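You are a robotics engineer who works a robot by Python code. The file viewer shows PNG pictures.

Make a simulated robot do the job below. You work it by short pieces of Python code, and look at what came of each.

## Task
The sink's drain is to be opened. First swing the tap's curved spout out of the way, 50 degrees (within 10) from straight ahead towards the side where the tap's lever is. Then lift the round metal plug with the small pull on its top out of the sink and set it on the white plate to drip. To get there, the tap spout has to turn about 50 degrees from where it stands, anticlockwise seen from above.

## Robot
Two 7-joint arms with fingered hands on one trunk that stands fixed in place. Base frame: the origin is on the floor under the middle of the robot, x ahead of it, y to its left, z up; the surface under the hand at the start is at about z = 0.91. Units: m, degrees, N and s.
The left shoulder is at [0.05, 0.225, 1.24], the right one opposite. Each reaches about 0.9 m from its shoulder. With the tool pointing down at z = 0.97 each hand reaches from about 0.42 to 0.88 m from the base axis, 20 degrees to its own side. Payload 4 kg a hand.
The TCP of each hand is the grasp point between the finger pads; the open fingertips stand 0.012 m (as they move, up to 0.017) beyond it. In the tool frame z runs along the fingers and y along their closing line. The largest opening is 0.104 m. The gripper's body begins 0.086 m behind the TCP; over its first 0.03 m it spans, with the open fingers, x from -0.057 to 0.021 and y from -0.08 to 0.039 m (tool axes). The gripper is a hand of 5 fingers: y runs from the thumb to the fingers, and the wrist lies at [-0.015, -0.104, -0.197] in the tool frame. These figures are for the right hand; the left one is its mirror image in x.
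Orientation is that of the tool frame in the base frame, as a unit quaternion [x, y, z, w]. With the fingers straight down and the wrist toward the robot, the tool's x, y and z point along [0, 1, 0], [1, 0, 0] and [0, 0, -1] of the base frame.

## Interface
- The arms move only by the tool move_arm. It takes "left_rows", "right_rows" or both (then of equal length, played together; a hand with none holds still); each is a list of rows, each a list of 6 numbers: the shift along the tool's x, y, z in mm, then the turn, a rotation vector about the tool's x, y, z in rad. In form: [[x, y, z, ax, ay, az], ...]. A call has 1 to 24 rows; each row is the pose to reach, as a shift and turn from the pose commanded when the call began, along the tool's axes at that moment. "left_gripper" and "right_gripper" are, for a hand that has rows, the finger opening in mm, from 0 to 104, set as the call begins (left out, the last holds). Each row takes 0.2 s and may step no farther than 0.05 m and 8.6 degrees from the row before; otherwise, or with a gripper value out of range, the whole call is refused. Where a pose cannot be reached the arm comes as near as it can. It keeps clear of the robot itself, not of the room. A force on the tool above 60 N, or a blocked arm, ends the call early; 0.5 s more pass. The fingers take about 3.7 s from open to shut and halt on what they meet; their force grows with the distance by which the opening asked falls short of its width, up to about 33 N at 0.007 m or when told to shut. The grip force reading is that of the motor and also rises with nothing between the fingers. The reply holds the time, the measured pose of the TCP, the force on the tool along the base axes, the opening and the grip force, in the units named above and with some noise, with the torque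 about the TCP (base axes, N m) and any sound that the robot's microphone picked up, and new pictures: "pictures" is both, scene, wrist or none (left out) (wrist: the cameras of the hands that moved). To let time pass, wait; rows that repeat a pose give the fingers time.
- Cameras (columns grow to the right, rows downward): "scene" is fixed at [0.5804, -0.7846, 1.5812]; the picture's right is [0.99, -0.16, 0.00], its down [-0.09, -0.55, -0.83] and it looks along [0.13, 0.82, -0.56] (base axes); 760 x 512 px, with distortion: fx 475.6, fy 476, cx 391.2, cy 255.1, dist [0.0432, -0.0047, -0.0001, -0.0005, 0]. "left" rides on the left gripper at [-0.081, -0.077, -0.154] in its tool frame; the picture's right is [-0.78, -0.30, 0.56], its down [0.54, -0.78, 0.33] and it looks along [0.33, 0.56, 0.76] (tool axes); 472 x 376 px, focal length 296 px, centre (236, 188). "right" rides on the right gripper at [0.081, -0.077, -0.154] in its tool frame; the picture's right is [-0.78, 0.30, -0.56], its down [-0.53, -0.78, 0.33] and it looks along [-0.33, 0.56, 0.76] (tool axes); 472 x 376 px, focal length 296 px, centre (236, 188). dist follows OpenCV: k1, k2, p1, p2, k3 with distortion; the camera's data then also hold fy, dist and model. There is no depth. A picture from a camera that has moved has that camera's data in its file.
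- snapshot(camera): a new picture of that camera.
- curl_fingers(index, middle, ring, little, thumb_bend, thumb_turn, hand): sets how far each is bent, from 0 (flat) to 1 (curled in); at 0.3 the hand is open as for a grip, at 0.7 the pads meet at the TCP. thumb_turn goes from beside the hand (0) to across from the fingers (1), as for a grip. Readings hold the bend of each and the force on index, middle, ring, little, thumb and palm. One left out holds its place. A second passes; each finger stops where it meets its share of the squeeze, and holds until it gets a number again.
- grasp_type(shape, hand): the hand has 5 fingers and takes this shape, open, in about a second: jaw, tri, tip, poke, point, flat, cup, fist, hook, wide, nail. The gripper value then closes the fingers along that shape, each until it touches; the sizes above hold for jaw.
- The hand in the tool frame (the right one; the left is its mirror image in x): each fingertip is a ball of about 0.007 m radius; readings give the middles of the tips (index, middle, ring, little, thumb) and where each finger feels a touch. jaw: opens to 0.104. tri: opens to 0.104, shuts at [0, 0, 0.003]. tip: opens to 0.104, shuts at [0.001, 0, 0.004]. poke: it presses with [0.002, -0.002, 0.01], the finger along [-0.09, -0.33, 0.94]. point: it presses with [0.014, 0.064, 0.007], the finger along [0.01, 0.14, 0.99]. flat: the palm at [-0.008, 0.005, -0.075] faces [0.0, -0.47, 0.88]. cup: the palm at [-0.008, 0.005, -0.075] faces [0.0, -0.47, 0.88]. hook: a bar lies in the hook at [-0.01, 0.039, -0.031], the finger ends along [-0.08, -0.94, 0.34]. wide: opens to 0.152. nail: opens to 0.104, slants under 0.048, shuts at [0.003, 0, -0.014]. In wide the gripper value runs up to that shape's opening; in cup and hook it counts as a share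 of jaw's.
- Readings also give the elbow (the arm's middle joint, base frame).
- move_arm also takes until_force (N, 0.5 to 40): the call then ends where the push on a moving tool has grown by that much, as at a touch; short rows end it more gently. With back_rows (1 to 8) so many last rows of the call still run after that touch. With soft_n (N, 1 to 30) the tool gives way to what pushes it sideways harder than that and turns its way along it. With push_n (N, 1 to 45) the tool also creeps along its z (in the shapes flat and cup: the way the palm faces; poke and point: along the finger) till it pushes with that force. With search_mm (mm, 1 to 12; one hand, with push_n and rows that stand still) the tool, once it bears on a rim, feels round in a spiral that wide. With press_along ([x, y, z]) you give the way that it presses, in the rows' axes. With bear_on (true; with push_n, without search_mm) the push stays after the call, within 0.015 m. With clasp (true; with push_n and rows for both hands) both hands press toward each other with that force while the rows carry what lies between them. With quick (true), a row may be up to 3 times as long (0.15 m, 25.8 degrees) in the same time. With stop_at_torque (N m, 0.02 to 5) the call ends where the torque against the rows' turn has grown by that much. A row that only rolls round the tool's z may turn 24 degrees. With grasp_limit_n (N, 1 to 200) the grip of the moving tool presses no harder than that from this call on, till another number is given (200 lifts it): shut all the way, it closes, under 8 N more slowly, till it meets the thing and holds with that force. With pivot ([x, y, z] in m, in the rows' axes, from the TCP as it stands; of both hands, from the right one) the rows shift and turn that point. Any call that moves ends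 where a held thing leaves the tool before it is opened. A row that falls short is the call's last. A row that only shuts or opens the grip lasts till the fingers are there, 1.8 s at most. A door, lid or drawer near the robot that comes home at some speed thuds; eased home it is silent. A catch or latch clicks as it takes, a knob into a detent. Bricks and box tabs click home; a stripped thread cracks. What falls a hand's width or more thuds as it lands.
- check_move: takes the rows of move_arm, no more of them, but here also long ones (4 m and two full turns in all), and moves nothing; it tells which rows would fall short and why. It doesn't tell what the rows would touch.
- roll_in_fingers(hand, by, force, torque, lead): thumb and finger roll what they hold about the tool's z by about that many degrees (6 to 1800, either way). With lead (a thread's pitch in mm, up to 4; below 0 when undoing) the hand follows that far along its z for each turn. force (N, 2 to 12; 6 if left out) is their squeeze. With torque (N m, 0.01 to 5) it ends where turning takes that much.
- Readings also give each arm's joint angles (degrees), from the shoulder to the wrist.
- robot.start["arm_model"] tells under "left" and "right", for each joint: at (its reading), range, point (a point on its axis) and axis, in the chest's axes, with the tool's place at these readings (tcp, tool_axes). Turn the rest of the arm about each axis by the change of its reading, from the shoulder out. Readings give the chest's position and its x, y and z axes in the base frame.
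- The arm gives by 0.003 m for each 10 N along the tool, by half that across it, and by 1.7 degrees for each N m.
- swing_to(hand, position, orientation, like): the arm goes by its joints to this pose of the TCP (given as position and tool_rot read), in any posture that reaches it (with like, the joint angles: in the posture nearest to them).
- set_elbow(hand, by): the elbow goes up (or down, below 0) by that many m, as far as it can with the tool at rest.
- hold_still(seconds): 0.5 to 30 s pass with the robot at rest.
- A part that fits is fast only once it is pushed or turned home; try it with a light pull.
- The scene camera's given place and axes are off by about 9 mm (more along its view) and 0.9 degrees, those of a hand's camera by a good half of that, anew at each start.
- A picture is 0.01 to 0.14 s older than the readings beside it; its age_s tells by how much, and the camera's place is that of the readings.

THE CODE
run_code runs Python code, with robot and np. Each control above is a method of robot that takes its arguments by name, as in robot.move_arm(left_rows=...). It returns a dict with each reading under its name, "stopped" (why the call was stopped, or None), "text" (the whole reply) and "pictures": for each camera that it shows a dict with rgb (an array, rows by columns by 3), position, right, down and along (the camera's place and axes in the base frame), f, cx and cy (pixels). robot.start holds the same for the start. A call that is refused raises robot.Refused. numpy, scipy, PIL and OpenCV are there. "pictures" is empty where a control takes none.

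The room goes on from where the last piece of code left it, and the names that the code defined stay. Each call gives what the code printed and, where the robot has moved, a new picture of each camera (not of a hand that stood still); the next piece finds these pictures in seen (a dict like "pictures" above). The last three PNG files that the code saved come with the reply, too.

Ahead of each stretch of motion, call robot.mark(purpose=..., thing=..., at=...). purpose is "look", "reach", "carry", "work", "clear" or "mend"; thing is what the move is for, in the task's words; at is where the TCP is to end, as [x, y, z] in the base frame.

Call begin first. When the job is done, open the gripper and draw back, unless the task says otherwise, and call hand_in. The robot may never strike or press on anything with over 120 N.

Request:
begin()

```text
The code runs in /workdir/runs/start0.
time_s: 0.0
left_position: [0.5815, 0.2177, 1.3317]
left_tool_rot: [0.707, 0.707, 0.0, 0.0]
left_ft_force: [-0.4, 0.9, 0.3]
left_torque: [0.02, 0.0, 0.03]
left_grip_width: 0.1036
left_gripper_force: 0.0
left_shape: jaw
left_bend: [0.3, 0.3, 0.3, 0.3, 0.3, 0.97]
left_finger forces: [0.1, 0.0, 0.1, 0.0, 0.1, 0.0]
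left_fingertips: [[-0.0062, 0.0581, 0.0028], [0.011, 0.0592, 0.0037], [0.0286, 0.0604, 0.0008], [0.0427, 0.0559, -0.0187], [-0.0003, -0.059, 0.0015]]
left_joint angles: [122.5, 43.3, -87.6, 88.2, -93.3, 89.2, -135.1]
left_elbow: [0.2793, 0.4504, 1.388]
right_position: [0.5548, -0.2137, 1.2992]
right_tool_rot: [0.707, 0.707, -0.001, 0.0]
right_ft_force: [0.8, 0.0, 0.1]
right_torque: [0.01, 0.02, 0.0]
right_grip_width: 0.1037
right_gripper_force: 0.1
right_shape: jaw
right_bend: [0.3, 0.3, 0.3, 0.3, 0.3, 0.97]
right_finger forces: [0.0, 0.0, 0.1, 0.0, 0.1, 0.0]
right_fingertips: [[0.0064, 0.0583, 0.0028], [-0.0105, 0.059, 0.0034], [-0.028, 0.0598, -0.0006], [-0.0435, 0.0563, -0.0189], [0.0004, -0.0593, 0.0023]]
right_joint angles: [101.2, 43.6, -60.1, 98.2, 72.9, -103.3, 47.7]
right_elbow: [0.309, -0.4534, 1.3027]
chest position: [-0.0012, 0.0009, 1.2413]
chest axes: [[1.0, 0.0, 0.0], [0.0, 1.0, 0.0], [0.0, 0.0, 1.0]]
at 0 s; pictures: scene, right, left
```

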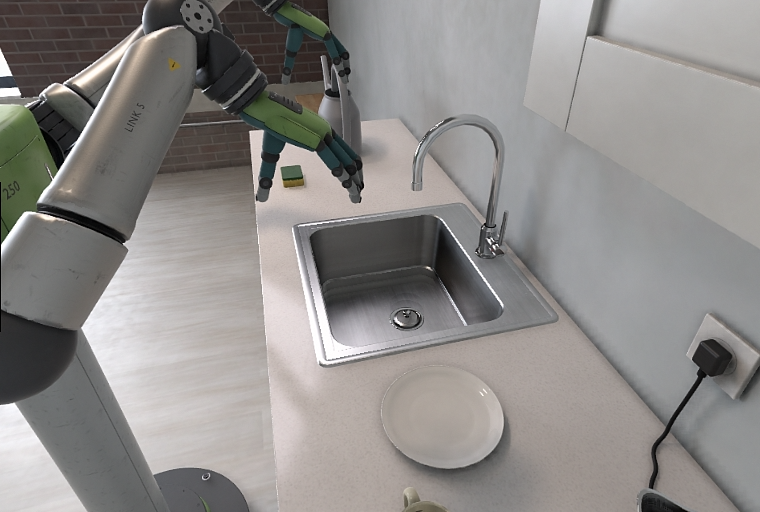

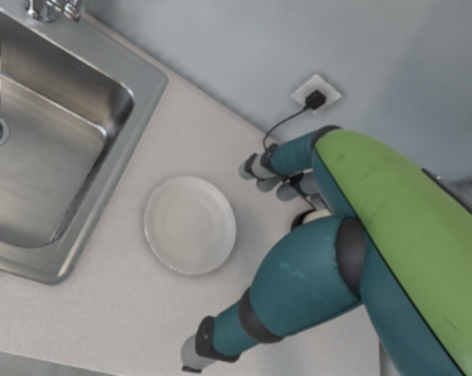

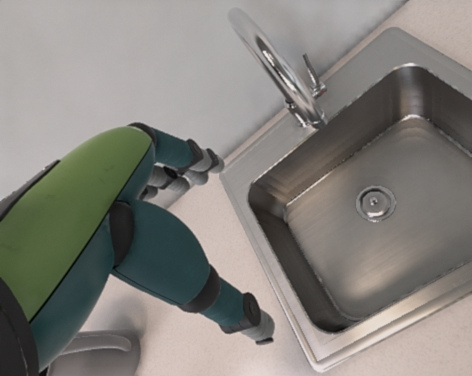

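```python
import numpy as np, cv2
from PIL import Image
S=robot.start
print(S.keys())
for k,p in S['pictures'].items():
    print(k,{a:b for a,b in p.items() if a!='rgb'})
print(S['arm_model'])
def crop(p,box,scale,name):
    im=Image.fromarray(np.asarray(p['rgb']).astype(np.uint8)).crop(box)
    im=im.resize((int(im.width*scale),int(im.height*scale)),Image.BICUBIC); im.save(name)
P0=S['pictures']
crop(P0['scene'],(380,100,560,280),5,'a.png')
crop(P0['left'],(210,0,410,240),4,'b.png')
crop(P0['scene'],(370,290,440,345),12,'c.png')
```

```text
dict_keys(['stopped', 'text', 'time_s', 'left_position', 'left_tool_rot', 'left_ft_force', 'left_torque', 'left_grip_width', 'left_gripper_force', 'left_shape', 'left_bend', 'left_finger forces', 'left_fingertips', 'left_joint angles', 'left_elbow', 'right_position', 'right_tool_rot', 'right_ft_force', 'right_torque', 'right_grip_width', 'right_gripper_force', 'right_shape', 'right_bend', 'right_finger forces', 'right_fingertips', 'right_joint angles', 'right_elbow', 'chest position', 'chest axes', 'pictures', 'arm_model'])
scene {'position': array([ 0.5804, -0.7846,  1.5812]), 'right': array([ 0.9877, -0.1566,  0.    ]), 'down': array([-0.0875, -0.552 , -0.8292]), 'along': array([ 0.1299,  0.819 , -0.5589]), 'f': 475.6, 'cx': 391.2, 'cy': 255.1, 'fy': 476.0, 'dist': array([ 0.0432, -0.0047, -0.0001, -0.0005,  0.    ]), 'model': 'radial', 'age_s': 0.04}
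right {'position': array([ 0.4773, -0.1314,  1.454 ]), 'right': array([ 0.2972, -0.7768,  0.5553]), 'down': array([-0.7766, -0.535 , -0.3329]), 'along': array([ 0.5556, -0.3322, -0.7622]), 'f': 296.1, 'cx': 236.0, 'cy': 188.0, 'age_s': 0.041}
left {'position': array([0.5044, 0.1354, 1.4865]), 'right': array([-0.2942, -0.7777, -0.5555]), 'down': array([-0.7778,  0.5326, -0.3338]), 'along': array([ 0.5554,  0.3339, -0.7616]), 'f': 296.1, 'cx': 236.0, 'cy': 188.0, 'age_s': 0.036}
{'left': {'at': [122.49, 43.35, -87.6, 88.24, -93.26, 89.21, -135.08], 'range': [[-66.0, 170.0], [-23.0, 147.0], [-147.0, 147.0], [2.0, 144.0], [-164.0, 164.0], [-115.0, 115.0], [-172.0, 172.0]], 'point': [[0.05, 0.155, 0.0], [0.05, 0.225, 0.0], [0.1144, 0.2971, 0.041], [0.2758, 0.4507, 0.1448], [0.3484, 0.3904, 0.1962], [0.4773, 0.2322, 0.2895], [0.5104, 0.2322, 0.2455]], 'axis': [[0.0, -1.0, 0.0], [-0.5372, 0.0, 0.8435], [-0.6134, -0.6865, -0.3906], [0.5609, -0.0304, -0.8273], [-0.5746, 0.7051, -0.4155], [0.5632, 0.709, 0.4244], [-0.6018, -0.0001, 0.7987]], 'slides': [False, False, False, False, False, False, False], 'tcp': [0.5818, 0.2172, 0.0922], 'tool_axes': [[-0.0011, 1.0, -0.0007], [1.0, 0.0011, 0.0], [0.0, -0.0007, -1.0]]}, 'right': {'at': [101.19, 43.61, -60.12, 98.16, 72.95, -103.35, 47.67], 'range': [[-66.0, 170.0], [-23.0, 147.0], [-147.0, 147.0], [2.0, 144.0], [-164.0, 164.0], [-115.0, 115.0], [-172.0, 172.0]], 'point': [[0.05, -0.155, 0.0], [0.05, -0.225, 0.0], [0.1246, -0.2974, 0.0148], [0.3084, -0.4539, 0.0613], [0.3644, -0.3898, 0.1269], [0.4507, -0.2284, 0.2567], [0.4838, -0.2283, 0.2128]], 'axis': [[0.0, -1.0, 0.0], [0.1941, 0.0, -0.981], [0.7103, -0.6898, 0.1405], [-0.5054, -0.3607, 0.7839], [0.3843, 0.7193, 0.5787], [0.5905, -0.6733, 0.4449], [0.6018, 0.0001, -0.7986]], 'slides':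 [False, False, False, False, False, False, False], 'tcp': [0.5551, -0.2133, 0.0595], 'tool_axes': [[-0.0001, 1.0, 0.0], [1.0, 0.0001, 0.0], [0.0, 0.0, -1.0]]}}
at 0 s; pictures: a.png, b.png, c.png
```

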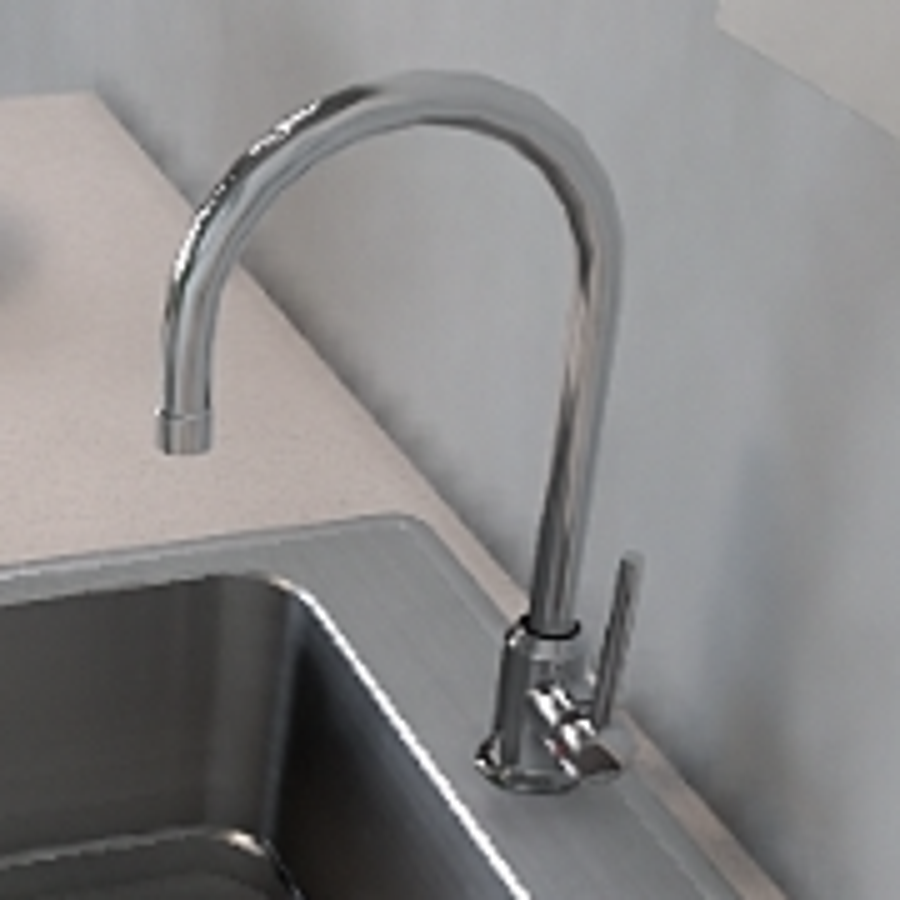

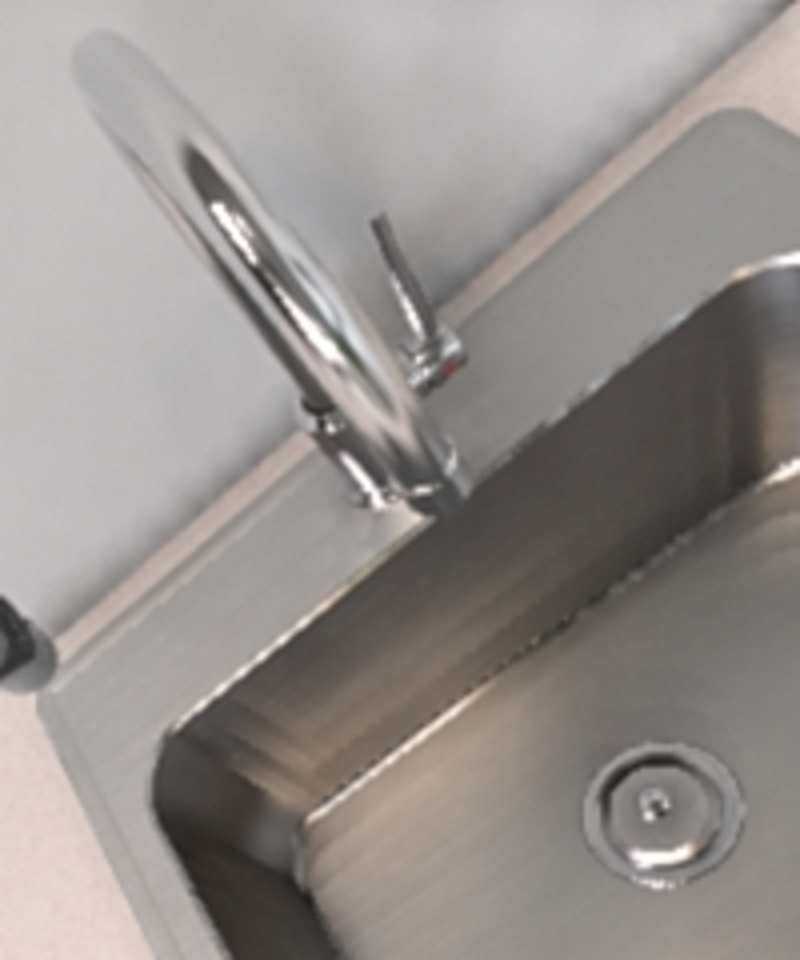

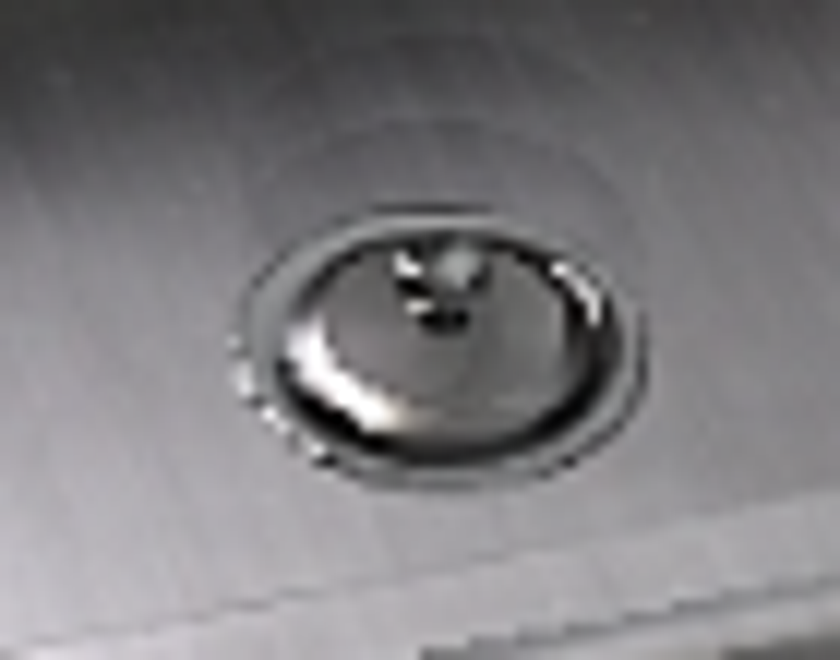

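```python
from scipy.spatial.transform import Rotation as Rot
def ray(p,u,v):
    if 'dist' in p:
        K=np.array([[p['f'],0,p['cx']],[0,p['fy'],p['cy']],[0,0,1]])
        x,y=cv2.undistortPoints(np.array([[[u,v]]],float),K,np.array(p['dist']))[0,0]
    else: x,y=(u-p['cx'])/p['f'],(v-p['cy'])/p['f']
    d=x*np.array(p['right'])+y*np.array(p['down'])+np.array(p['along'])
    return np.array(p['position']),d/np.linalg.norm(d)
def proj(p,X):
    X=np.atleast_2d(X)-p['position']
    c=np.stack([X@p['right'],X@p['down'],X@p['along']],1)
    x,y=c[:,0]/c[:,2],c[:,1]/c[:,2]
    if 'dist' in p:
        k1,k2,p1,p2,k3=p['dist'];r=x*x+y*y;f=1+k1*r+k2*r*r+k3*r**3
        x,y=x*f+2*p1*x*y+p2*(r+2*x*x),y*f+p1*(r+2*y*y)+2*p2*x*y
    return np.stack([p['f']*x+p['cx'],p.get('fy',p['f'])*y+p['cy']],1)
def tri(*obs):
    A=np.zeros((3,3));b=np.zeros(3)
    for p,u,v in obs:
        o,d=ray(p,u,v);M=np.eye(3)-np.outer(d,d);A+=M;b+=M@o
    X=np.linalg.solve(A,b)
    return X,[np.round(proj(p,X)[0]-[u,v],1) for p,u,v in obs]
def onz(p,u,v,z):
    o,d=ray(p,u,v);return o+d*(z-o[2])/d[2]
def avg(cam,n=6):
    ims=[]
    for i in range(n):
        r=robot.snapshot(camera=cam);p=r['pictures'][cam];ims.append(np.asarray(p['rgb'],float))
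    p=dict(p);p['rgb']=np.mean(ims,0);return p
A={c:avg(c) for c in ['scene','left','right']}
for c in A: crop(A[c],(0,0,A[c]['rgb'].shape[1],A[c]['rgb'].shape[0]),2 if c=='scene' else 3,c+'.png')
```

```text
at 0 s; pictures: scene.png, left.png, right.png
```

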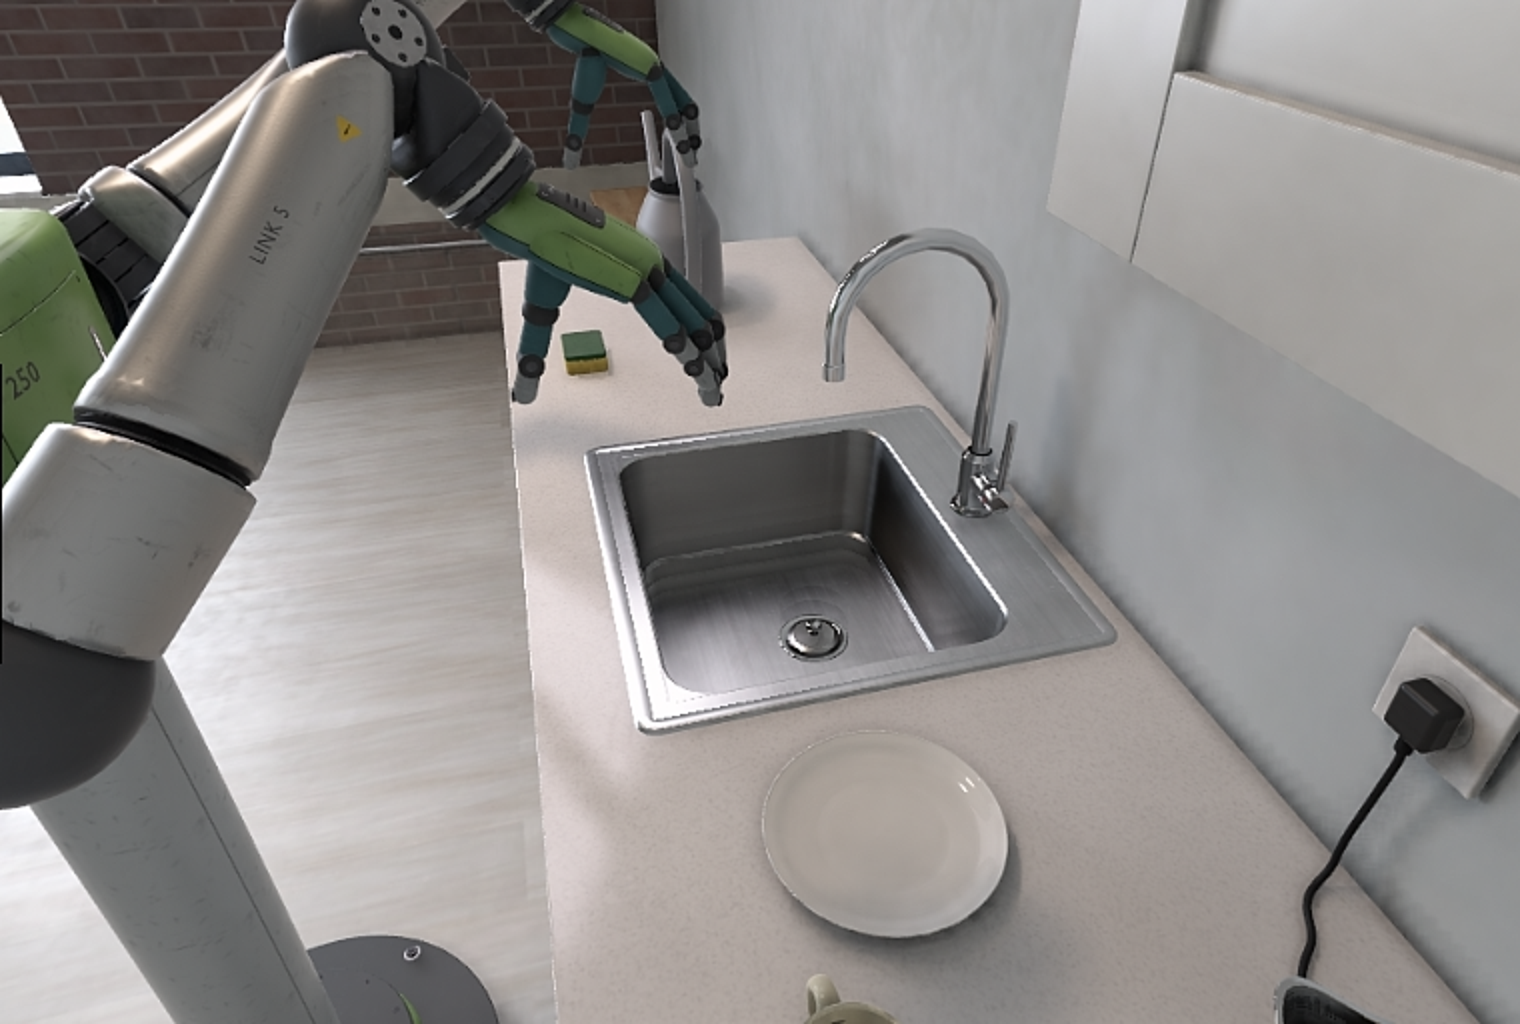

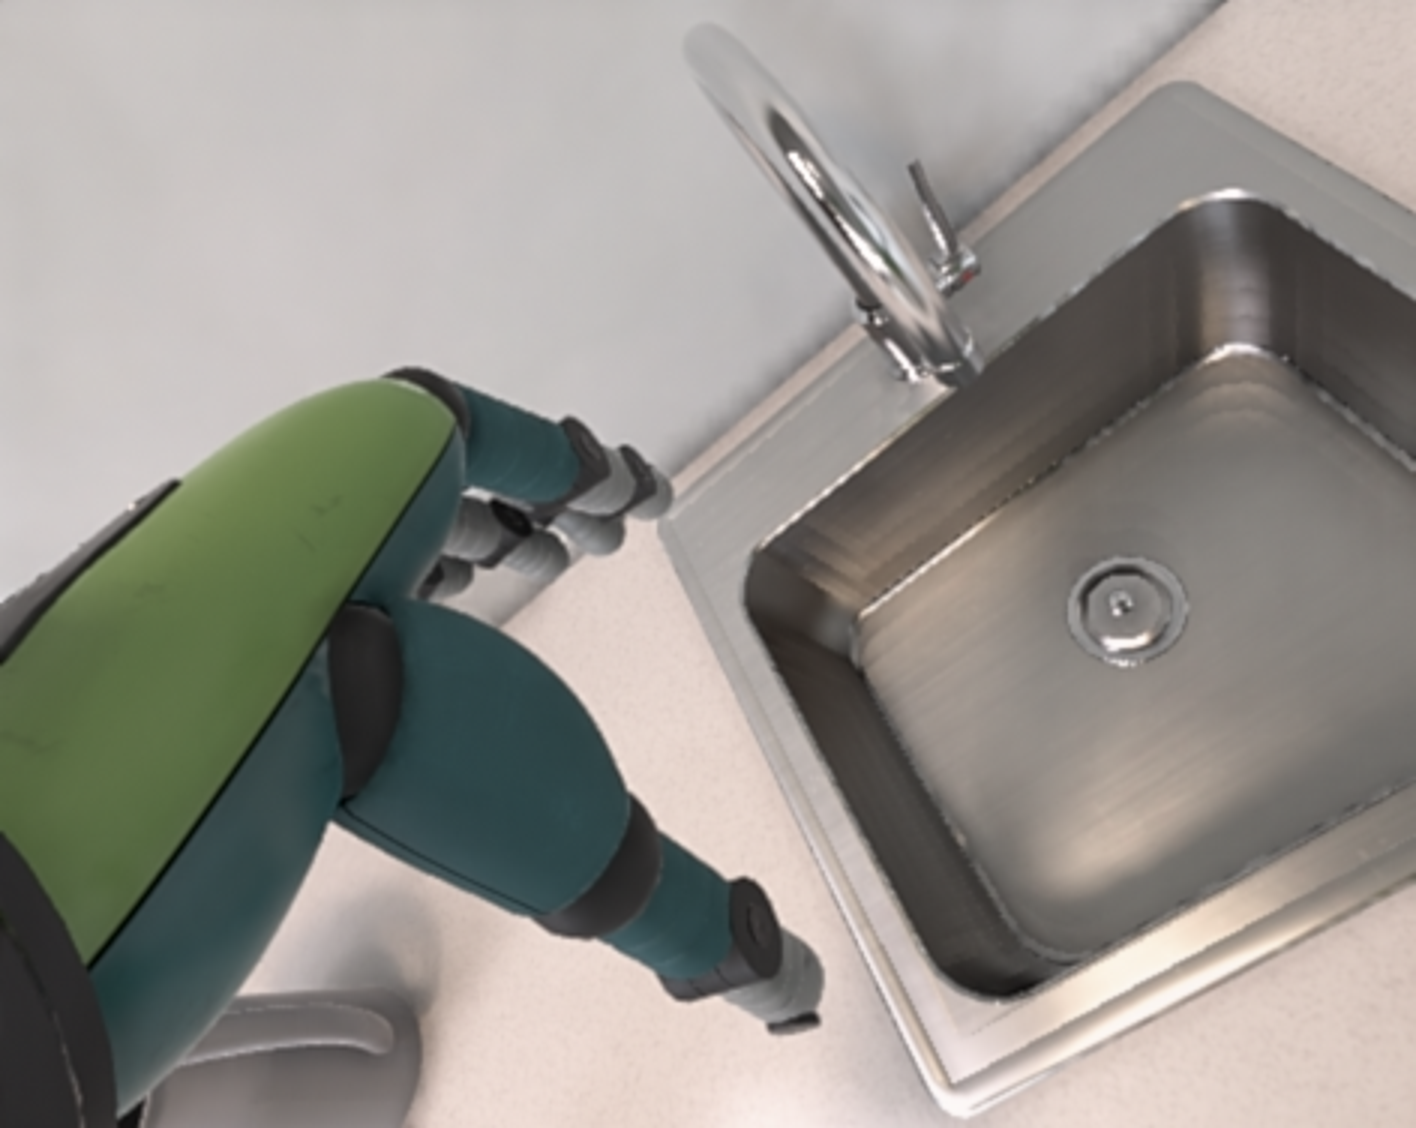

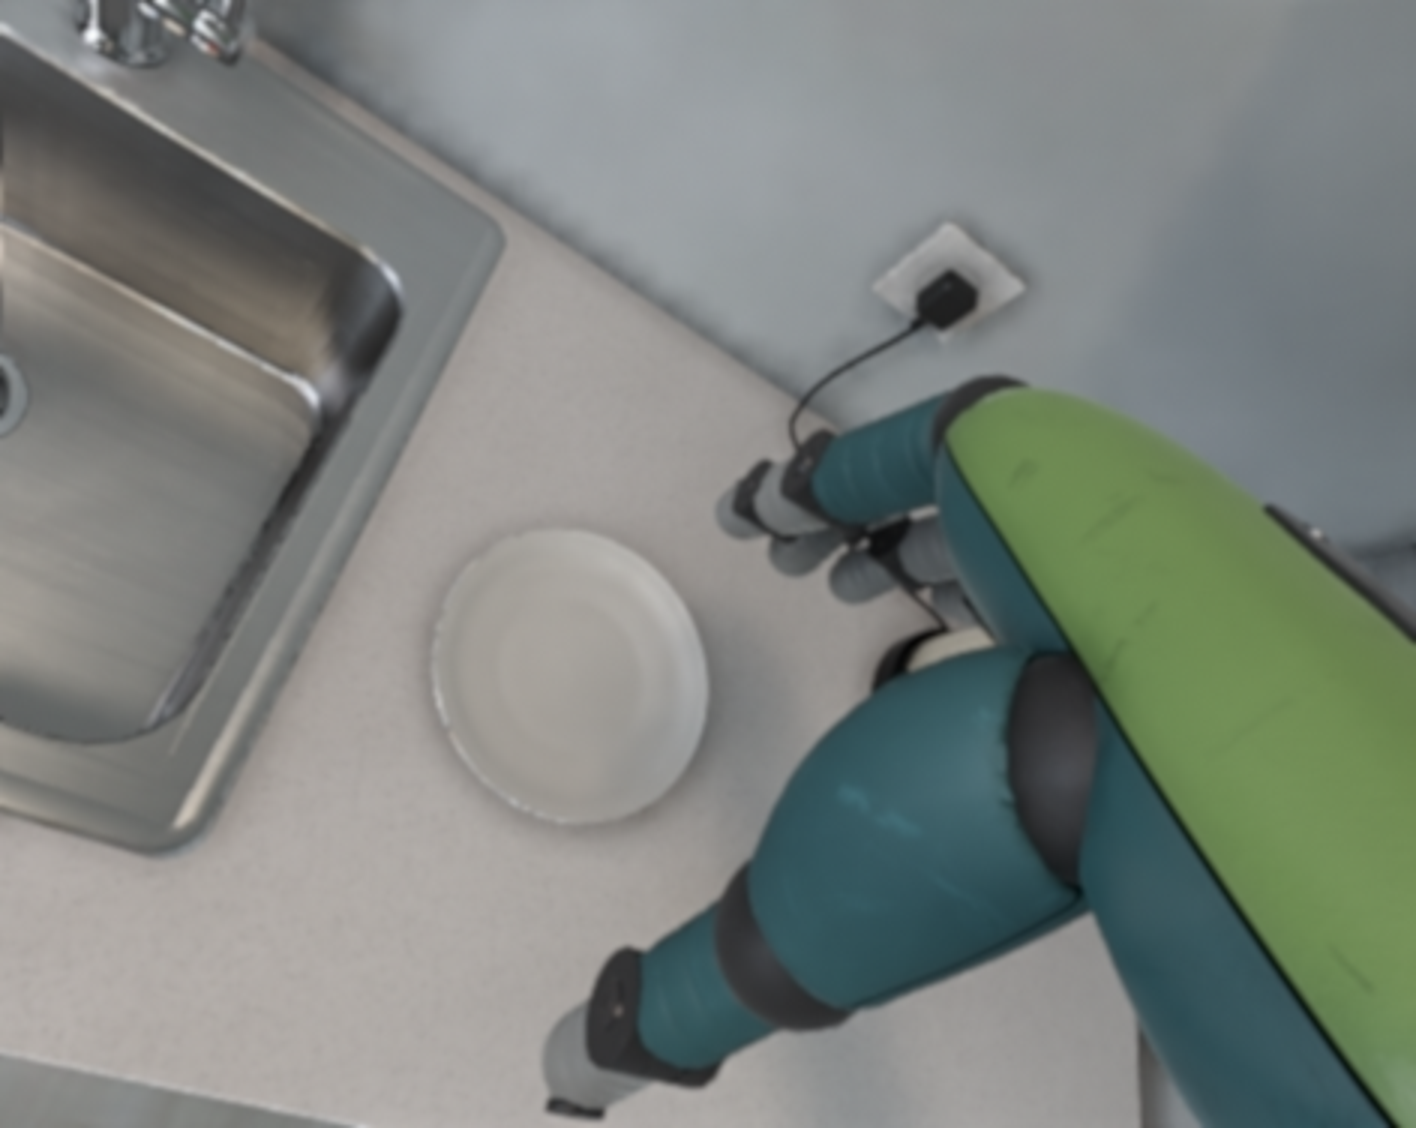

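```python
sc,L,Rr=A['scene'],A['left'],A['right']
def s(u,v):return (sc,u/2-.5+.25,v/2-.25)
def l(u,v):return (L,u/3-1/3,v/3-1/3)
def r(u,v):return (Rr,u/3-1/3,v/3-1/3)
pts={'knob':[s(813,625),l(1121,601)],
'drain':[s(814,638),l(1128,611)],
'outlet':[s(833,378),l(962,370)],
'collar':[s(981,451),l(872,302)],
'levertip':[s(1013,423),l(914,163)],
'base':[s(971,506),r(127,42)],
'cBR':[s(1114,640),l(1180,82),r(503,233)],
'cFR':[s(642,732),r(172,852)],
'cFL':[s(586,450),l(958,1115)],
'cBL':[s(924,407),l(660,522)],
'plate':[s(885,832),r(570,676)],
'sock1':[s(1416,627),r(948,222)],
'sock2':[s(1375,706),r(874,288)],
'sock3':[s(1469,798),r(943,342)],
}
for k,o in pts.items():
    X,e=tri(*o);print(k,X.round(4),e)
for side,cam in (('left',L),('right',Rr)):
    Rm=Rot.from_quat(S[side+'_tool_rot']).as_matrix()
    T=np.array(S[side+'_fingertips'])@Rm.T+S[side+'_position']
    print(side,(proj(sc,T)*2).round(),(proj(cam,T)*3).round())
```

```text
knob [0.7677 0.1315 0.7761] [array([ 1.1, -0.5]), array([0.9, 1.1])]
drain [0.768  0.1315 0.753 ] [array([ 0.5, -0.3]), array([0.4, 0.5])]
outlet [0.781  0.1335 1.1224] [array([-0.1,  0.1]), array([-0.1, -0.1])]
collar [0.9708 0.1568 0.9996] [array([-0.1,  0.1]), array([-0.1, -0.1])]
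levertip [0.9741 0.0871 1.0745] [array([-0.3,  0.4]), array([-0.4, -0.4])]
base [0.9645 0.16   0.9117] [array([-2. ,  2.4]), array([ 1., -4.])]
cBR [ 1.034  -0.1005  0.9154] [array([-1.1,  0.4]), array([0., 3.]), array([ 2.9, -1.9])]
cFR [ 0.541  -0.1464  0.9083] [array([-3.7,  1.1]), array([ 2.2, -4.7])]
cFL [0.4962 0.3554 0.9306] [array([ 1.5, -0.2]), array([1.3, 2.6])]
cBL [0.9796 0.4094 0.9279] [array([ 0.2, -0.2]), array([0.2, 0.2])]
plate [ 0.7355 -0.2984  0.9159] [array([-4.5,  2.6]), array([ 1.4, -4. ])]
sock1 [ 1.0915 -0.3501  1.1387] [array([-1. ,  1.4]), array([ 0.6, -1.1])]
sock2 [ 1.0875 -0.351   1.0618] [array([-1.9,  2.3]), array([ 0.9, -1.7])]
sock3 [ 1.098  -0.4315  1.0583] [array([-1.3,  1.5]), array([ 0.5, -1. ])]
left [[686. 167.]
 [685. 163.]
 [685. 156.]
 [679. 133.]
 [567. 168.]] [[ 662.  516.]
 [ 612.  551.]
 [ 554.  580.]
 [ 462.  599.]
 [ 809. 1028.]]
right [[695. 382.]
 [699. 395.]
 [702. 401.]
 [697. 387.]
 [513. 398.]] [[ 755.  514.]
 [ 805.  550.]
 [ 865.  578.]
 [ 959.  599.]
 [ 605. 1028.]]
at 0 s; pictures: none, as the robot has not moved
```

```python
from PIL import ImageDraw
def zoom(p,box,scale,name,pts=None,step=10,gain=1.0):
    a=np.clip(np.asarray(p['rgb'],float)*gain,0,255).astype(np.uint8)
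    im=Image.fromarray(a).crop(box)
    im=im.resize((int(im.width*scale),int(im.height*scale)),Image.LANCZOS)
    d=ImageDraw.Draw(im)
    f=lambda u,v:((u-box[0]+.5)*scale,(v-box[1]+.5)*scale)
    for u in range(-(-box[0]//step)*step,box[2],step):
        x,_=f(u,0);d.line([x,0,x,8],fill=(255,255,0));d.text((x+2,8),str(u),fill=(255,255,0))
    for v in range(-(-box[1]//step)*step,box[3],step):
        _,y=f(0,v);d.line([0,y,8,y],fill=(255,255,0));d.text((10,y-5),str(v),fill=(255,255,0))
    if pts is not None:
        for u,v in pts:
            x,y=f(u,v);d.ellipse([x-1.5,y-1.5,x+1.5,y+1.5],fill=(255,0,0))
    im.save(name)
def circ(c,rad,n=48):
    t=np.linspace(0,2*np.pi,n,endpoint=False)
    return np.array(c)+rad*np.stack([np.cos(t),np.sin(t),0*t],1)
def tips(st,side):
    Rm=Rot.from_quat(st[side+'_tool_rot']).as_matrix()
    return np.array(st[side+'_fingertips'])@Rm.T+st[side+'_position']
zoom(sc,(240,40,380,215),6,'a.png',np.vstack([proj(sc,tips(S,'left')),proj(sc,tips(S,'right'))]))
zoom(sc,(370,350,520,480),7,'b.png')
zoom(Rr,(135,165,250,285),8,'c.png')
```

```text
at 0 s; pictures: a.png, b.png, c.png
```

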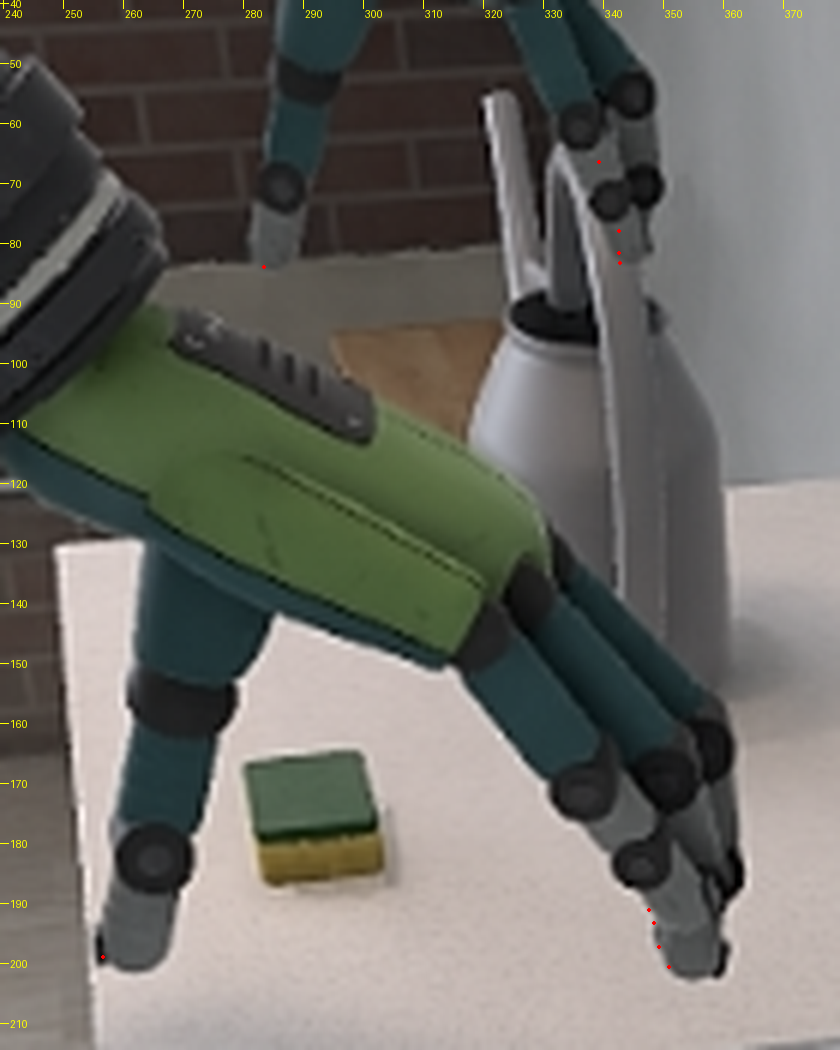

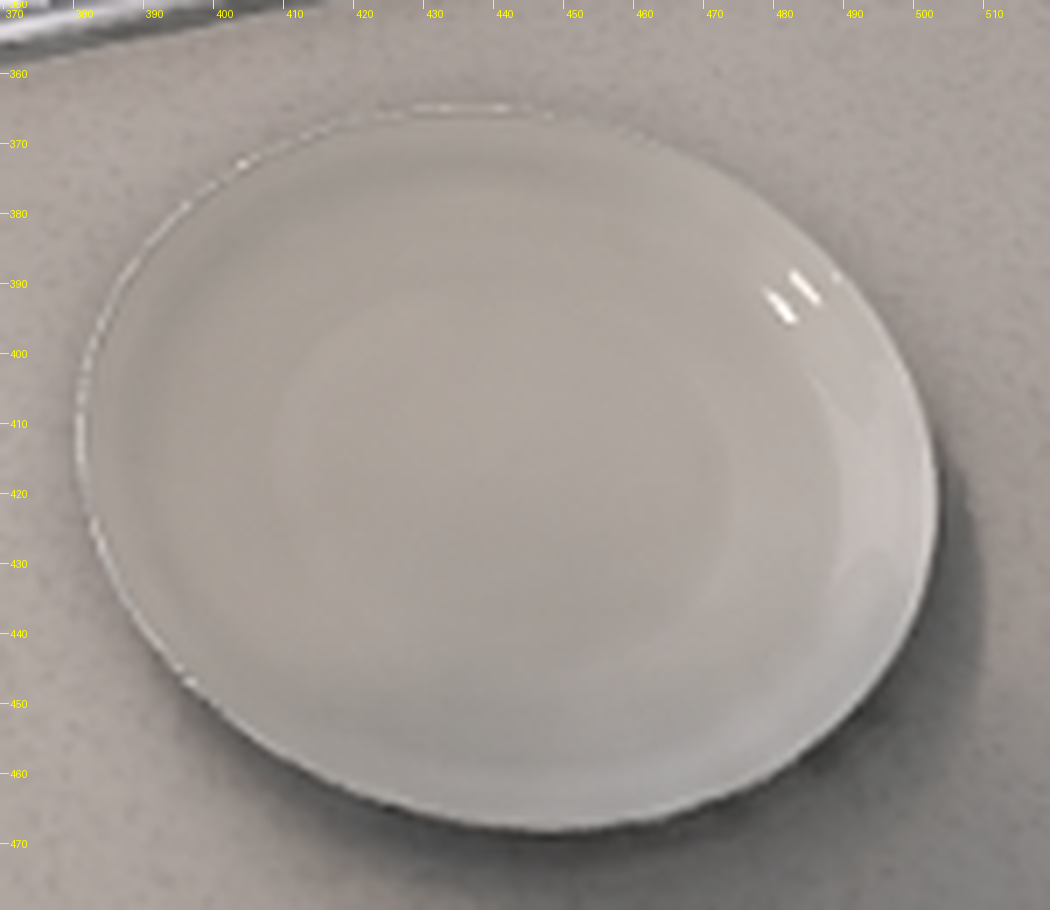

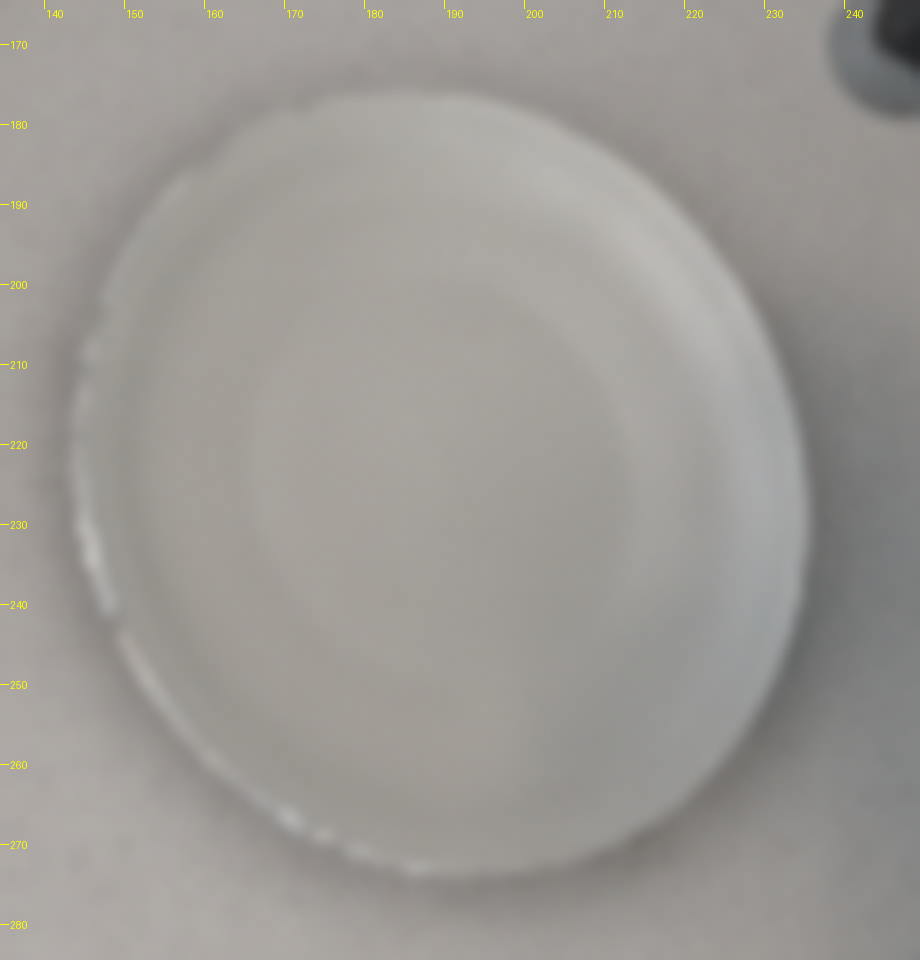

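```python
from scipy.optimize import least_squares
def corr(p,d):
    q=dict(p);M=np.stack([p['right'],p['down'],p['along']],1)
    M2=M@Rot.from_rotvec(d[3:6]).as_matrix()
    q['position']=np.array(p['position'])+M@d[:3];q['right'],q['down'],q['along']=M2.T;return q
def zz(box,scale,lst):return [(box[0]+x/scale-.5,box[1]+y/scale-.5) for x,y in lst]
pl_s=zz((370,350),7,[(465,105),(240,161),(76,430),(188,683),(350,797),(560,830),(800,760),(937,495),(838,272),(660,140)])
pl_r=zz((135,165),8,[(420,90),(640,172),(770,340),(808,520),(690,800),(470,877),(287,826),(85,550),(72,440),(170,185)])
names=[k for k in pts if k not in('plate',)]
cid={id(sc):0,id(L):1,id(Rr):2}
tl,tr=tips(S,'left'),tips(S,'right')
fix=[(0,tl[4],(285.3,80.7)),(0,tl[0],(344.8,80)),(0,tr[4],(262,196.2)),(0,tr[2],(355,197.5))]
def res(x):
    cams=[corr(c,x[6*i:6*i+6]) for i,c in enumerate([sc,L,Rr])]
    X=dict(zip(names,x[22:].reshape(-1,3)));e=[]
    for i in range(3):
        k=1 if i==0 else .55
        e+=list(x[6*i:6*i+3]/(np.array([.005,.005,.008])*k))+list(x[6*i+3:6*i+6]/(np.radians(.55)*k))
    for k in names:
        w=2 if k[0]=='c' and k!='collar' else 1
        for p,u,v in pts[k]: e+=list((proj(cams[cid[id(p)]],X[k])[0]-[u,v])/w)
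    for i,P,uv in fix:e+=list((proj(cams[i],P)[0]-uv)/1.)
    for k in['cBR','cFR','cFL','cBL']:e.append((X[k][2]-.913)/.004)
    e+=list((X['knob']-X['drain'])[:2]/.001)+list((X['collar']-X['base'])[:2]/.002)
    c=x[18:22]
    for i,ls in((0,pl_s),(2,pl_r)):
        for u,v in ls:e.append((np.linalg.norm(onz(cams[i],u,v,c[2])-c[:3])-c[3])/.001)
    return np.array(e)
x0=np.r_[np.zeros(18),.735,-.298,.925,.1,np.concatenate([tri(*pts[k])[0] for k in names])]
o=least_squares(res,x0,x_scale=.01);x=o.x
print(o.cost,x[:18].reshape(3,6).round(4),'plate',x[18:22].round(4))
X=dict(zip(names,x[22:].reshape(-1,3)))
for k in X:print(k,X[k].round(4))
DC=dict(scene=x[0:6],left=x[6:12],right=x[12:18])
scc=corr(sc,DC['scene']);Lc=corr(L,DC['left'])
print('counter front',[onz(scc,u/2,v/2,.91).round(3) for u,v in[(499,265),(555,1020)]],'back',[onz(scc,u/2,v/2,.91).round(3) for u,v in[(799,238),(1490,1020)]])
print('bowl',[onz(scc,u/2,v/2,.915).round(3) for u,v in[(622,490),(660,660),(720,690),(960,646),(1000,598),(890,445),(840,430),(660,455)]])
AM=S['arm_model'];CH=np.array(S['chest position'])
def fk(q,side='left'):
    m=AM[side];Rm=np.eye(3);t=np.zeros(3);P=[]
    for i in range(7):
        p=np.array(m['point'][i]);P.append(Rm@p+t+CH)
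        a=np.array(m['axis'][i]);Ri=Rot.from_rotvec(a/np.linalg.norm(a)*np.radians(q[i]-m['at'][i])).as_matrix()
        t=t+Rm@(p-Ri@p);Rm=Rm@Ri
    return Rm@np.array(m['tcp'])+t+CH,Rm@np.array(m['tool_axes']).T,np.array(P)
q=np.array(AM['left']['at'])
for e in (2,10,20,30,40):
    q[3]=e;P=fk(q)[2];print(e,np.linalg.norm(P[5]-P[1]))
```

```text
14.530549842822387 [[-0.0071 -0.0008 -0.0034 -0.0075  0.0032 -0.0005]
 [ 0.0011  0.0023 -0.0032 -0.0065  0.0037  0.0016]
 [ 0.0016 -0.001   0.0071  0.0035 -0.0001  0.0049]] plate [ 0.7358 -0.3009  0.9279  0.1006]
knob [0.764  0.1312 0.7642]
drain [0.764  0.1312 0.7407]
outlet [0.7778 0.133  1.116 ]
collar [0.9675 0.1562 0.992 ]
levertip [0.9718 0.0865 1.0675]
base [0.9666 0.1561 0.9082]
cBR [ 1.0331 -0.1036  0.9123]
cFR [ 0.5413 -0.1498  0.9098]
cFL [0.4905 0.3626 0.9138]
cBL [0.9808 0.4154 0.9133]
sock1 [ 1.0911 -0.3518  1.1367]
sock2 [ 1.0884 -0.3529  1.0597]
sock3 [ 1.0994 -0.4335  1.0549]
counter front [array([0.313, 1.121, 0.91 ]), array([ 0.474, -0.411,  0.91 ])] back [array([0.93 , 1.195, 0.91 ]), array([ 1.116, -0.508,  0.91 ])]
bowl [array([0.534, 0.255, 0.915]), array([ 0.565, -0.067,  0.915]), array([ 0.621, -0.118,  0.915]), array([ 0.871, -0.095,  0.915]), array([ 0.938, -0.027,  0.915]), array([0.902, 0.312, 0.915]), array([0.842, 0.364, 0.915]), array([0.587, 0.334, 0.915])]
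2 0.6805574701496753
10 0.6808655563836816
20 0.6765913719381281
30 0.667172479704553
40 0.6526807601036488
at 0 s; pictures: none, as the robot has not moved
```

```python
R0=np.array([[0,1,0],[1,0,0],[0,0,-1.]]).T
def Rz(a):return Rot.from_euler('z',a,degrees=True).as_matrix()
def Ry(a):return Rot.from_euler('y',a,degrees=True).as_matrix()
def Rx(a):return Rot.from_euler('x',a,degrees=True).as_matrix()
def Rdown(yaw,tilt):return Rz(yaw)@Ry(-tilt)@R0
RH=np.array([[0,0,-1],[0,1,0],[1,0,0.]]).T
def Rside(yaw,pitch=0):return Rz(yaw)@Ry(pitch)@RH
cmd=[np.array(S['left_position']),Rot.from_quat(S['left_tool_rot']).as_matrix()]
def row(p,Rm,c=None):
    c=c or cmd
    return [float(v) for v in np.r_[c[1].T@(np.array(p)-c[0])*1000,Rot.from_matrix(c[1].T@Rm).as_rotvec()]]
def chk(poses):
    return robot.check_move(left_rows=[row(*p) for p in poses])
PL=np.array([.7358,-.3009]);SH=np.array([.0488,.2259]);u=(SH-PL)/np.linalg.norm(SH-PL)
print(np.degrees(np.arctan2(-u[1],-u[0])))
c=chk([([.764,.131,.9],Rdown(-3,12)),([.764,.131,.766],Rdown(-3,12))]);print(c.keys());print(c['text'])
for tilt in (12,18,24,30):
    for off in (.02,.04,.06):
        c=chk([([.68,-.1,1.0],Rdown(-20,12)),(np.r_[PL+u*off,.95],Rdown(-33,tilt))]);print(tilt,off,c['text'])
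```

```text
-37.48143181452877
dict_keys(['stopped', 'text', 'every row is in reach', 'left fingertips at the last pose, as now bent (base frame)', 'pictures'])
every row is in reach
left fingertips at the last pose, as now bent (base frame): [[0.821, 0.121, 0.776], [0.823, 0.138, 0.775], [0.824, 0.155, 0.779], [0.818, 0.171, 0.797], [0.707, 0.133, 0.752]]
12 0.02 left hand would fall short: row 2 (row 2: the arm would meet the robot's body; short by 0.053 m and 3.0 degrees; no clear posture reaches the last pose from here)
left fingertips at the last pose, as now bent (base frame): [[0.766, -0.326, 0.96], [0.776, -0.312, 0.959], [0.785, -0.298, 0.963], [0.788, -0.281, 0.981], [0.673, -0.258, 0.937]]
12 0.04 left hand would fall short: row 2 (row 2: joint 2 at its end (1 is at the shoulder); short by 0.028 m and 2.0 degrees; no clear posture reaches the last pose from here)
left fingertips at the last pose, as now bent (base frame): [[0.75, -0.313, 0.96], [0.76, -0.3, 0.959], [0.769, -0.286, 0.963], [0.772, -0.269, 0.981], [0.657, -0.246, 0.937]]
12 0.06 left hand would fall short: row 2 (row 2: the arm would meet the robot's body; short by 0.004 m and 0.0 degrees; no clear posture reaches the last pose from here; it does with the tool turned by [-16.0, -25.0, 0.0] degrees about the base axes)
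left fingertips at the last pose, as now bent (base frame): [[0.734, -0.301, 0.96], [0.744, -0.288, 0.959], [0.753, -0.273, 0.963], [0.756, -0.257, 0.981], [0.641, -0.234, 0.937]]
18 0.02 left hand would fall short: row 2 (row 2: joint 2 at its end (1 is at the shoulder); short by 0.036 m and 3.0 degrees; no clear posture reaches the last pose from here)
left fingertips at the last pose, as now bent (base frame): [[0.765, -0.325, 0.966], [0.775, -0.311, 0.965], [0.784, -0.297, 0.969], [0.785, -0.28, 0.987], [0.674, -0.259, 0.931]]
18 0.04 left hand would fall short: row 2 (row 2: the arm would meet the robot's body; short by 0.013 m and 1.0 degrees; no clear posture reaches the last pose from here)
left fingertips at the last pose, as now bent (base frame): [[0.749, -0.313, 0.966], [0.759, -0.299, 0.965], [0.768, -0.285, 0.969], [0.769, -0.267, 0.987], [0.658, -0.247, 0.931]]
18 0.06 every row is in reach
left fingertips at the last pose, as now bent (base frame): [[0.733, -0.301, 0.966], [0.743, -0.287, 0.965], [0.752, -0.273, 0.969], [0.753, -0.255, 0.987], [0.642, -0.235, 0.931]]
24 0.02 left hand would fall short: row 2 (row 2: joint 2 at its end (1 is at the shoulder); short by 0.024 m and 2.0 degrees; no clear posture reaches the last pose from here)
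left fingertips at the last pose, as now bent (base frame): [[0.763, -0.324, 0.972], [0.773, -0.31, 0.971], [0.782, -0.296, 0.975], [0.781, -0.277, 0.991], [0.676, -0.26, 0.925]]
24 0.04 every row is in reach
left fingertips at the last pose, as now bent (base frame): [[0.747, -0.312, 0.972], [0.757, -0.298, 0.971], [0.766, -0.284, 0.975], [0.765, -0.265, 0.991], [0.66, -0.248, 0.925]]
24 0.06 every row is in reach
left fingertips at the last pose, as now bent (base frame): [[0.731, -0.3, 0.972], [0.742, -0.286, 0.971], [0.75, -0.271, 0.975], [0.75, -0.253, 0.991], [0.644, -0.236, 0.925]]
30 0.02 left hand would fall short: row 2 (row 2: joint 2 at its end (1 is at the shoulder); short by 0.012 m and 1.0 degrees; no clear posture reaches the last pose from here)
left fingertips at the last pose, as now bent (base frame): [[0.761, -0.322, 0.977], [0.771, -0.309, 0.977], [0.78, -0.294, 0.981], [0.778, -0.275, 0.996], [0.679, -0.262, 0.92]]
30 0.04 every row is in reach
left fingertips at the last pose, as now bent (base frame): [[0.745, -0.31, 0.977], [0.755, -0.297, 0.977], [0.764, -0.282, 0.981], [0.762, -0.263, 0.996], [0.663, -0.25, 0.92]]
30 0.06 every row is in reach
left fingertips at the last pose, as now bent (base frame): [[0.729, -0.298, 0.977], [0.74, -0.285, 0.977], [0.748, -0.27, 0.981], [0.746, -0.251, 0.996], [0.647, -0.238, 0.92]]
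at 0 s; pictures: scene
```

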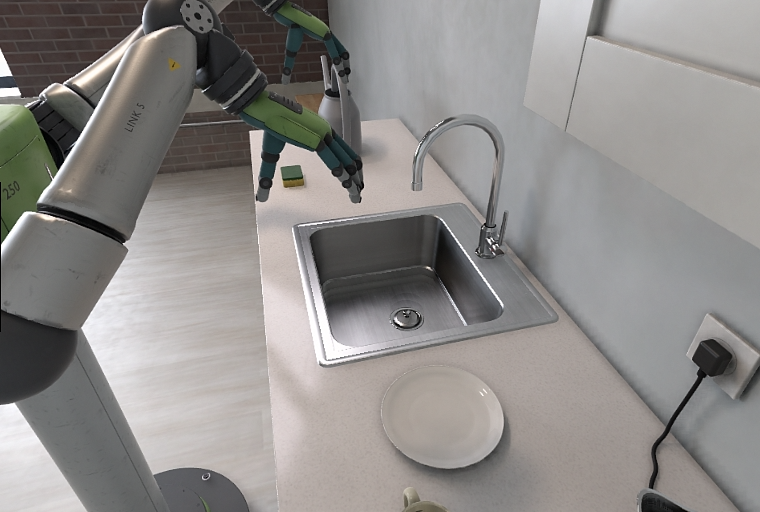

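```python
def ok(poses):return 'every row is in reach' in chk(poses)['text']
for tilt in (16,22,28):
  for yaw in (-33,-42,-50):
    out=[]
    for ang in (142,125,105):
        uu=np.array([np.cos(np.radians(ang)),np.sin(np.radians(ang))]);lo,hi=.01,.09
        for i in range(5):
            m=(lo+hi)/2
            if ok([([.68,-.1,1.0],Rdown(-20,12)),(np.r_[PL+uu*m,.95],Rdown(yaw,tilt))]):hi=m
            else:lo=m
        out.append(round(hi,3))
    print(tilt,yaw,out)
AX=np.array([.967,.156]);RAD=.191
def sp(a,z=1.15):return np.r_[AX-RAD*np.array([np.cos(np.radians(a)),np.sin(np.radians(a))]),z]
for y0,y1 in((-75,-25),(-65,-15),(-55,-25)):
    print(y0,y1,chk([(sp(6.5)-Rside(y0)[:,2]*.08,Rside(y0))]+[(sp(6.5+50*t),Rside(y0+(y1-y0)*t)) for t in np.linspace(0,1,6)])['text'])
print(robot.snapshot(camera='scene')['text'][:200])
```

```text
16 -33 [0.052, 0.052, 0.06]
16 -42 [0.05, 0.052, 0.07]
16 -50 [0.072, 0.085, 0.09]
22 -33 [0.042, 0.04, 0.045]
22 -42 [0.037, 0.04, 0.048]
22 -50 [0.06, 0.068, 0.085]
28 -33 [0.03, 0.03, 0.035]
28 -42 [0.028, 0.03, 0.033]
28 -50 [0.042, 0.045, 0.05]
-75 -25 every row is in reach
left fingertips at the last pose, as now bent (base frame): [[0.889, 0.048, 1.157], [0.891, 0.048, 1.14], [0.887, 0.051, 1.123], [0.869, 0.056, 1.108], [0.839, -0.058, 1.151]]
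-65 -15 every row is in reach
left fingertips at the last pose, as now bent (base frame): [[0.88, 0.052, 1.157], [0.881, 0.052, 1.14], [0.878, 0.054, 1.123], [0.858, 0.056, 1.108], [0.849, -0.061, 1.151]]
-55 -25 left hand would fall short: row 4, 5, 6, 7 (row 4: the arm would meet the robot's body; short by 0.029 m and 5.0 degrees; another posture of the arm reaches the last pose)
left fingertips at the last pose, as now bent (base frame): [[0.889, 0.048, 1.157], [0.891, 0.048, 1.14], [0.887, 0.051, 1.123], [0.869, 0.056, 1.108], [0.839, -0.058, 1.151]]
taken
at 0 s; pictures: scene
```

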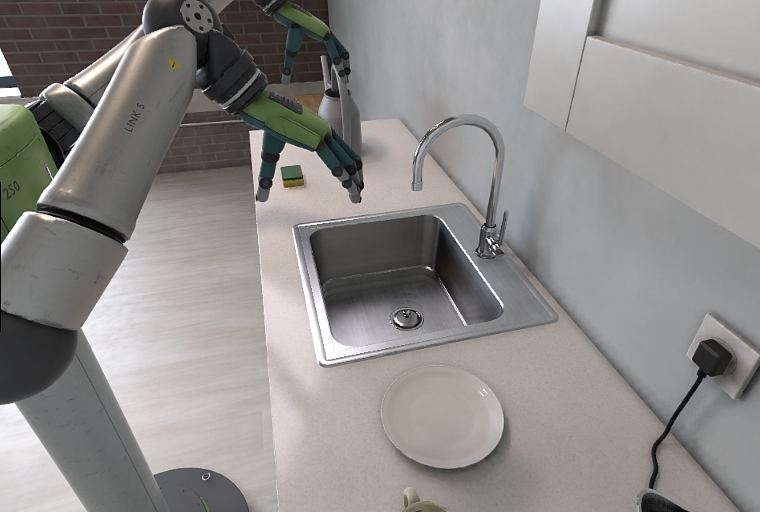

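```python
def spout(a,ax=None,rad=.191,zc=1.158,zo=1.114,n=25):
    ax=AX if ax is None else ax
    d=-np.array([np.cos(np.radians(a)),np.sin(np.radians(a)),0]);b=np.r_[ax,0];ez=np.array([0,0,1.])
    P=[b+ez*z for z in np.linspace(.992,zc,8)]
    P+=[b+d*rad/2*(1-np.cos(t))+ez*(zc+rad/2*np.sin(t)) for t in np.linspace(0,np.pi,n)]
    P+=[b+d*rad+ez*z for z in np.linspace(zc,zo,5)]
    return np.array(P)
zoom(sc,(380,100,560,280),5,'a.png',proj(scc,spout(6.8)))
zoom(L,(210,0,410,240),4,'b.png',proj(Lc,spout(6.8)))
print('can',onz(scc,345,150,.91),'sponge',onz(scc,293,184,.91),'mug',onz(scc,411,495,.98))
```

```text
can [0.6716417  0.88700007 0.91      ] sponge [0.4852129  0.62962489 0.91      ] mug [ 0.65297042 -0.45866165  0.98      ]
at 0 s; pictures: a.png, b.png
```

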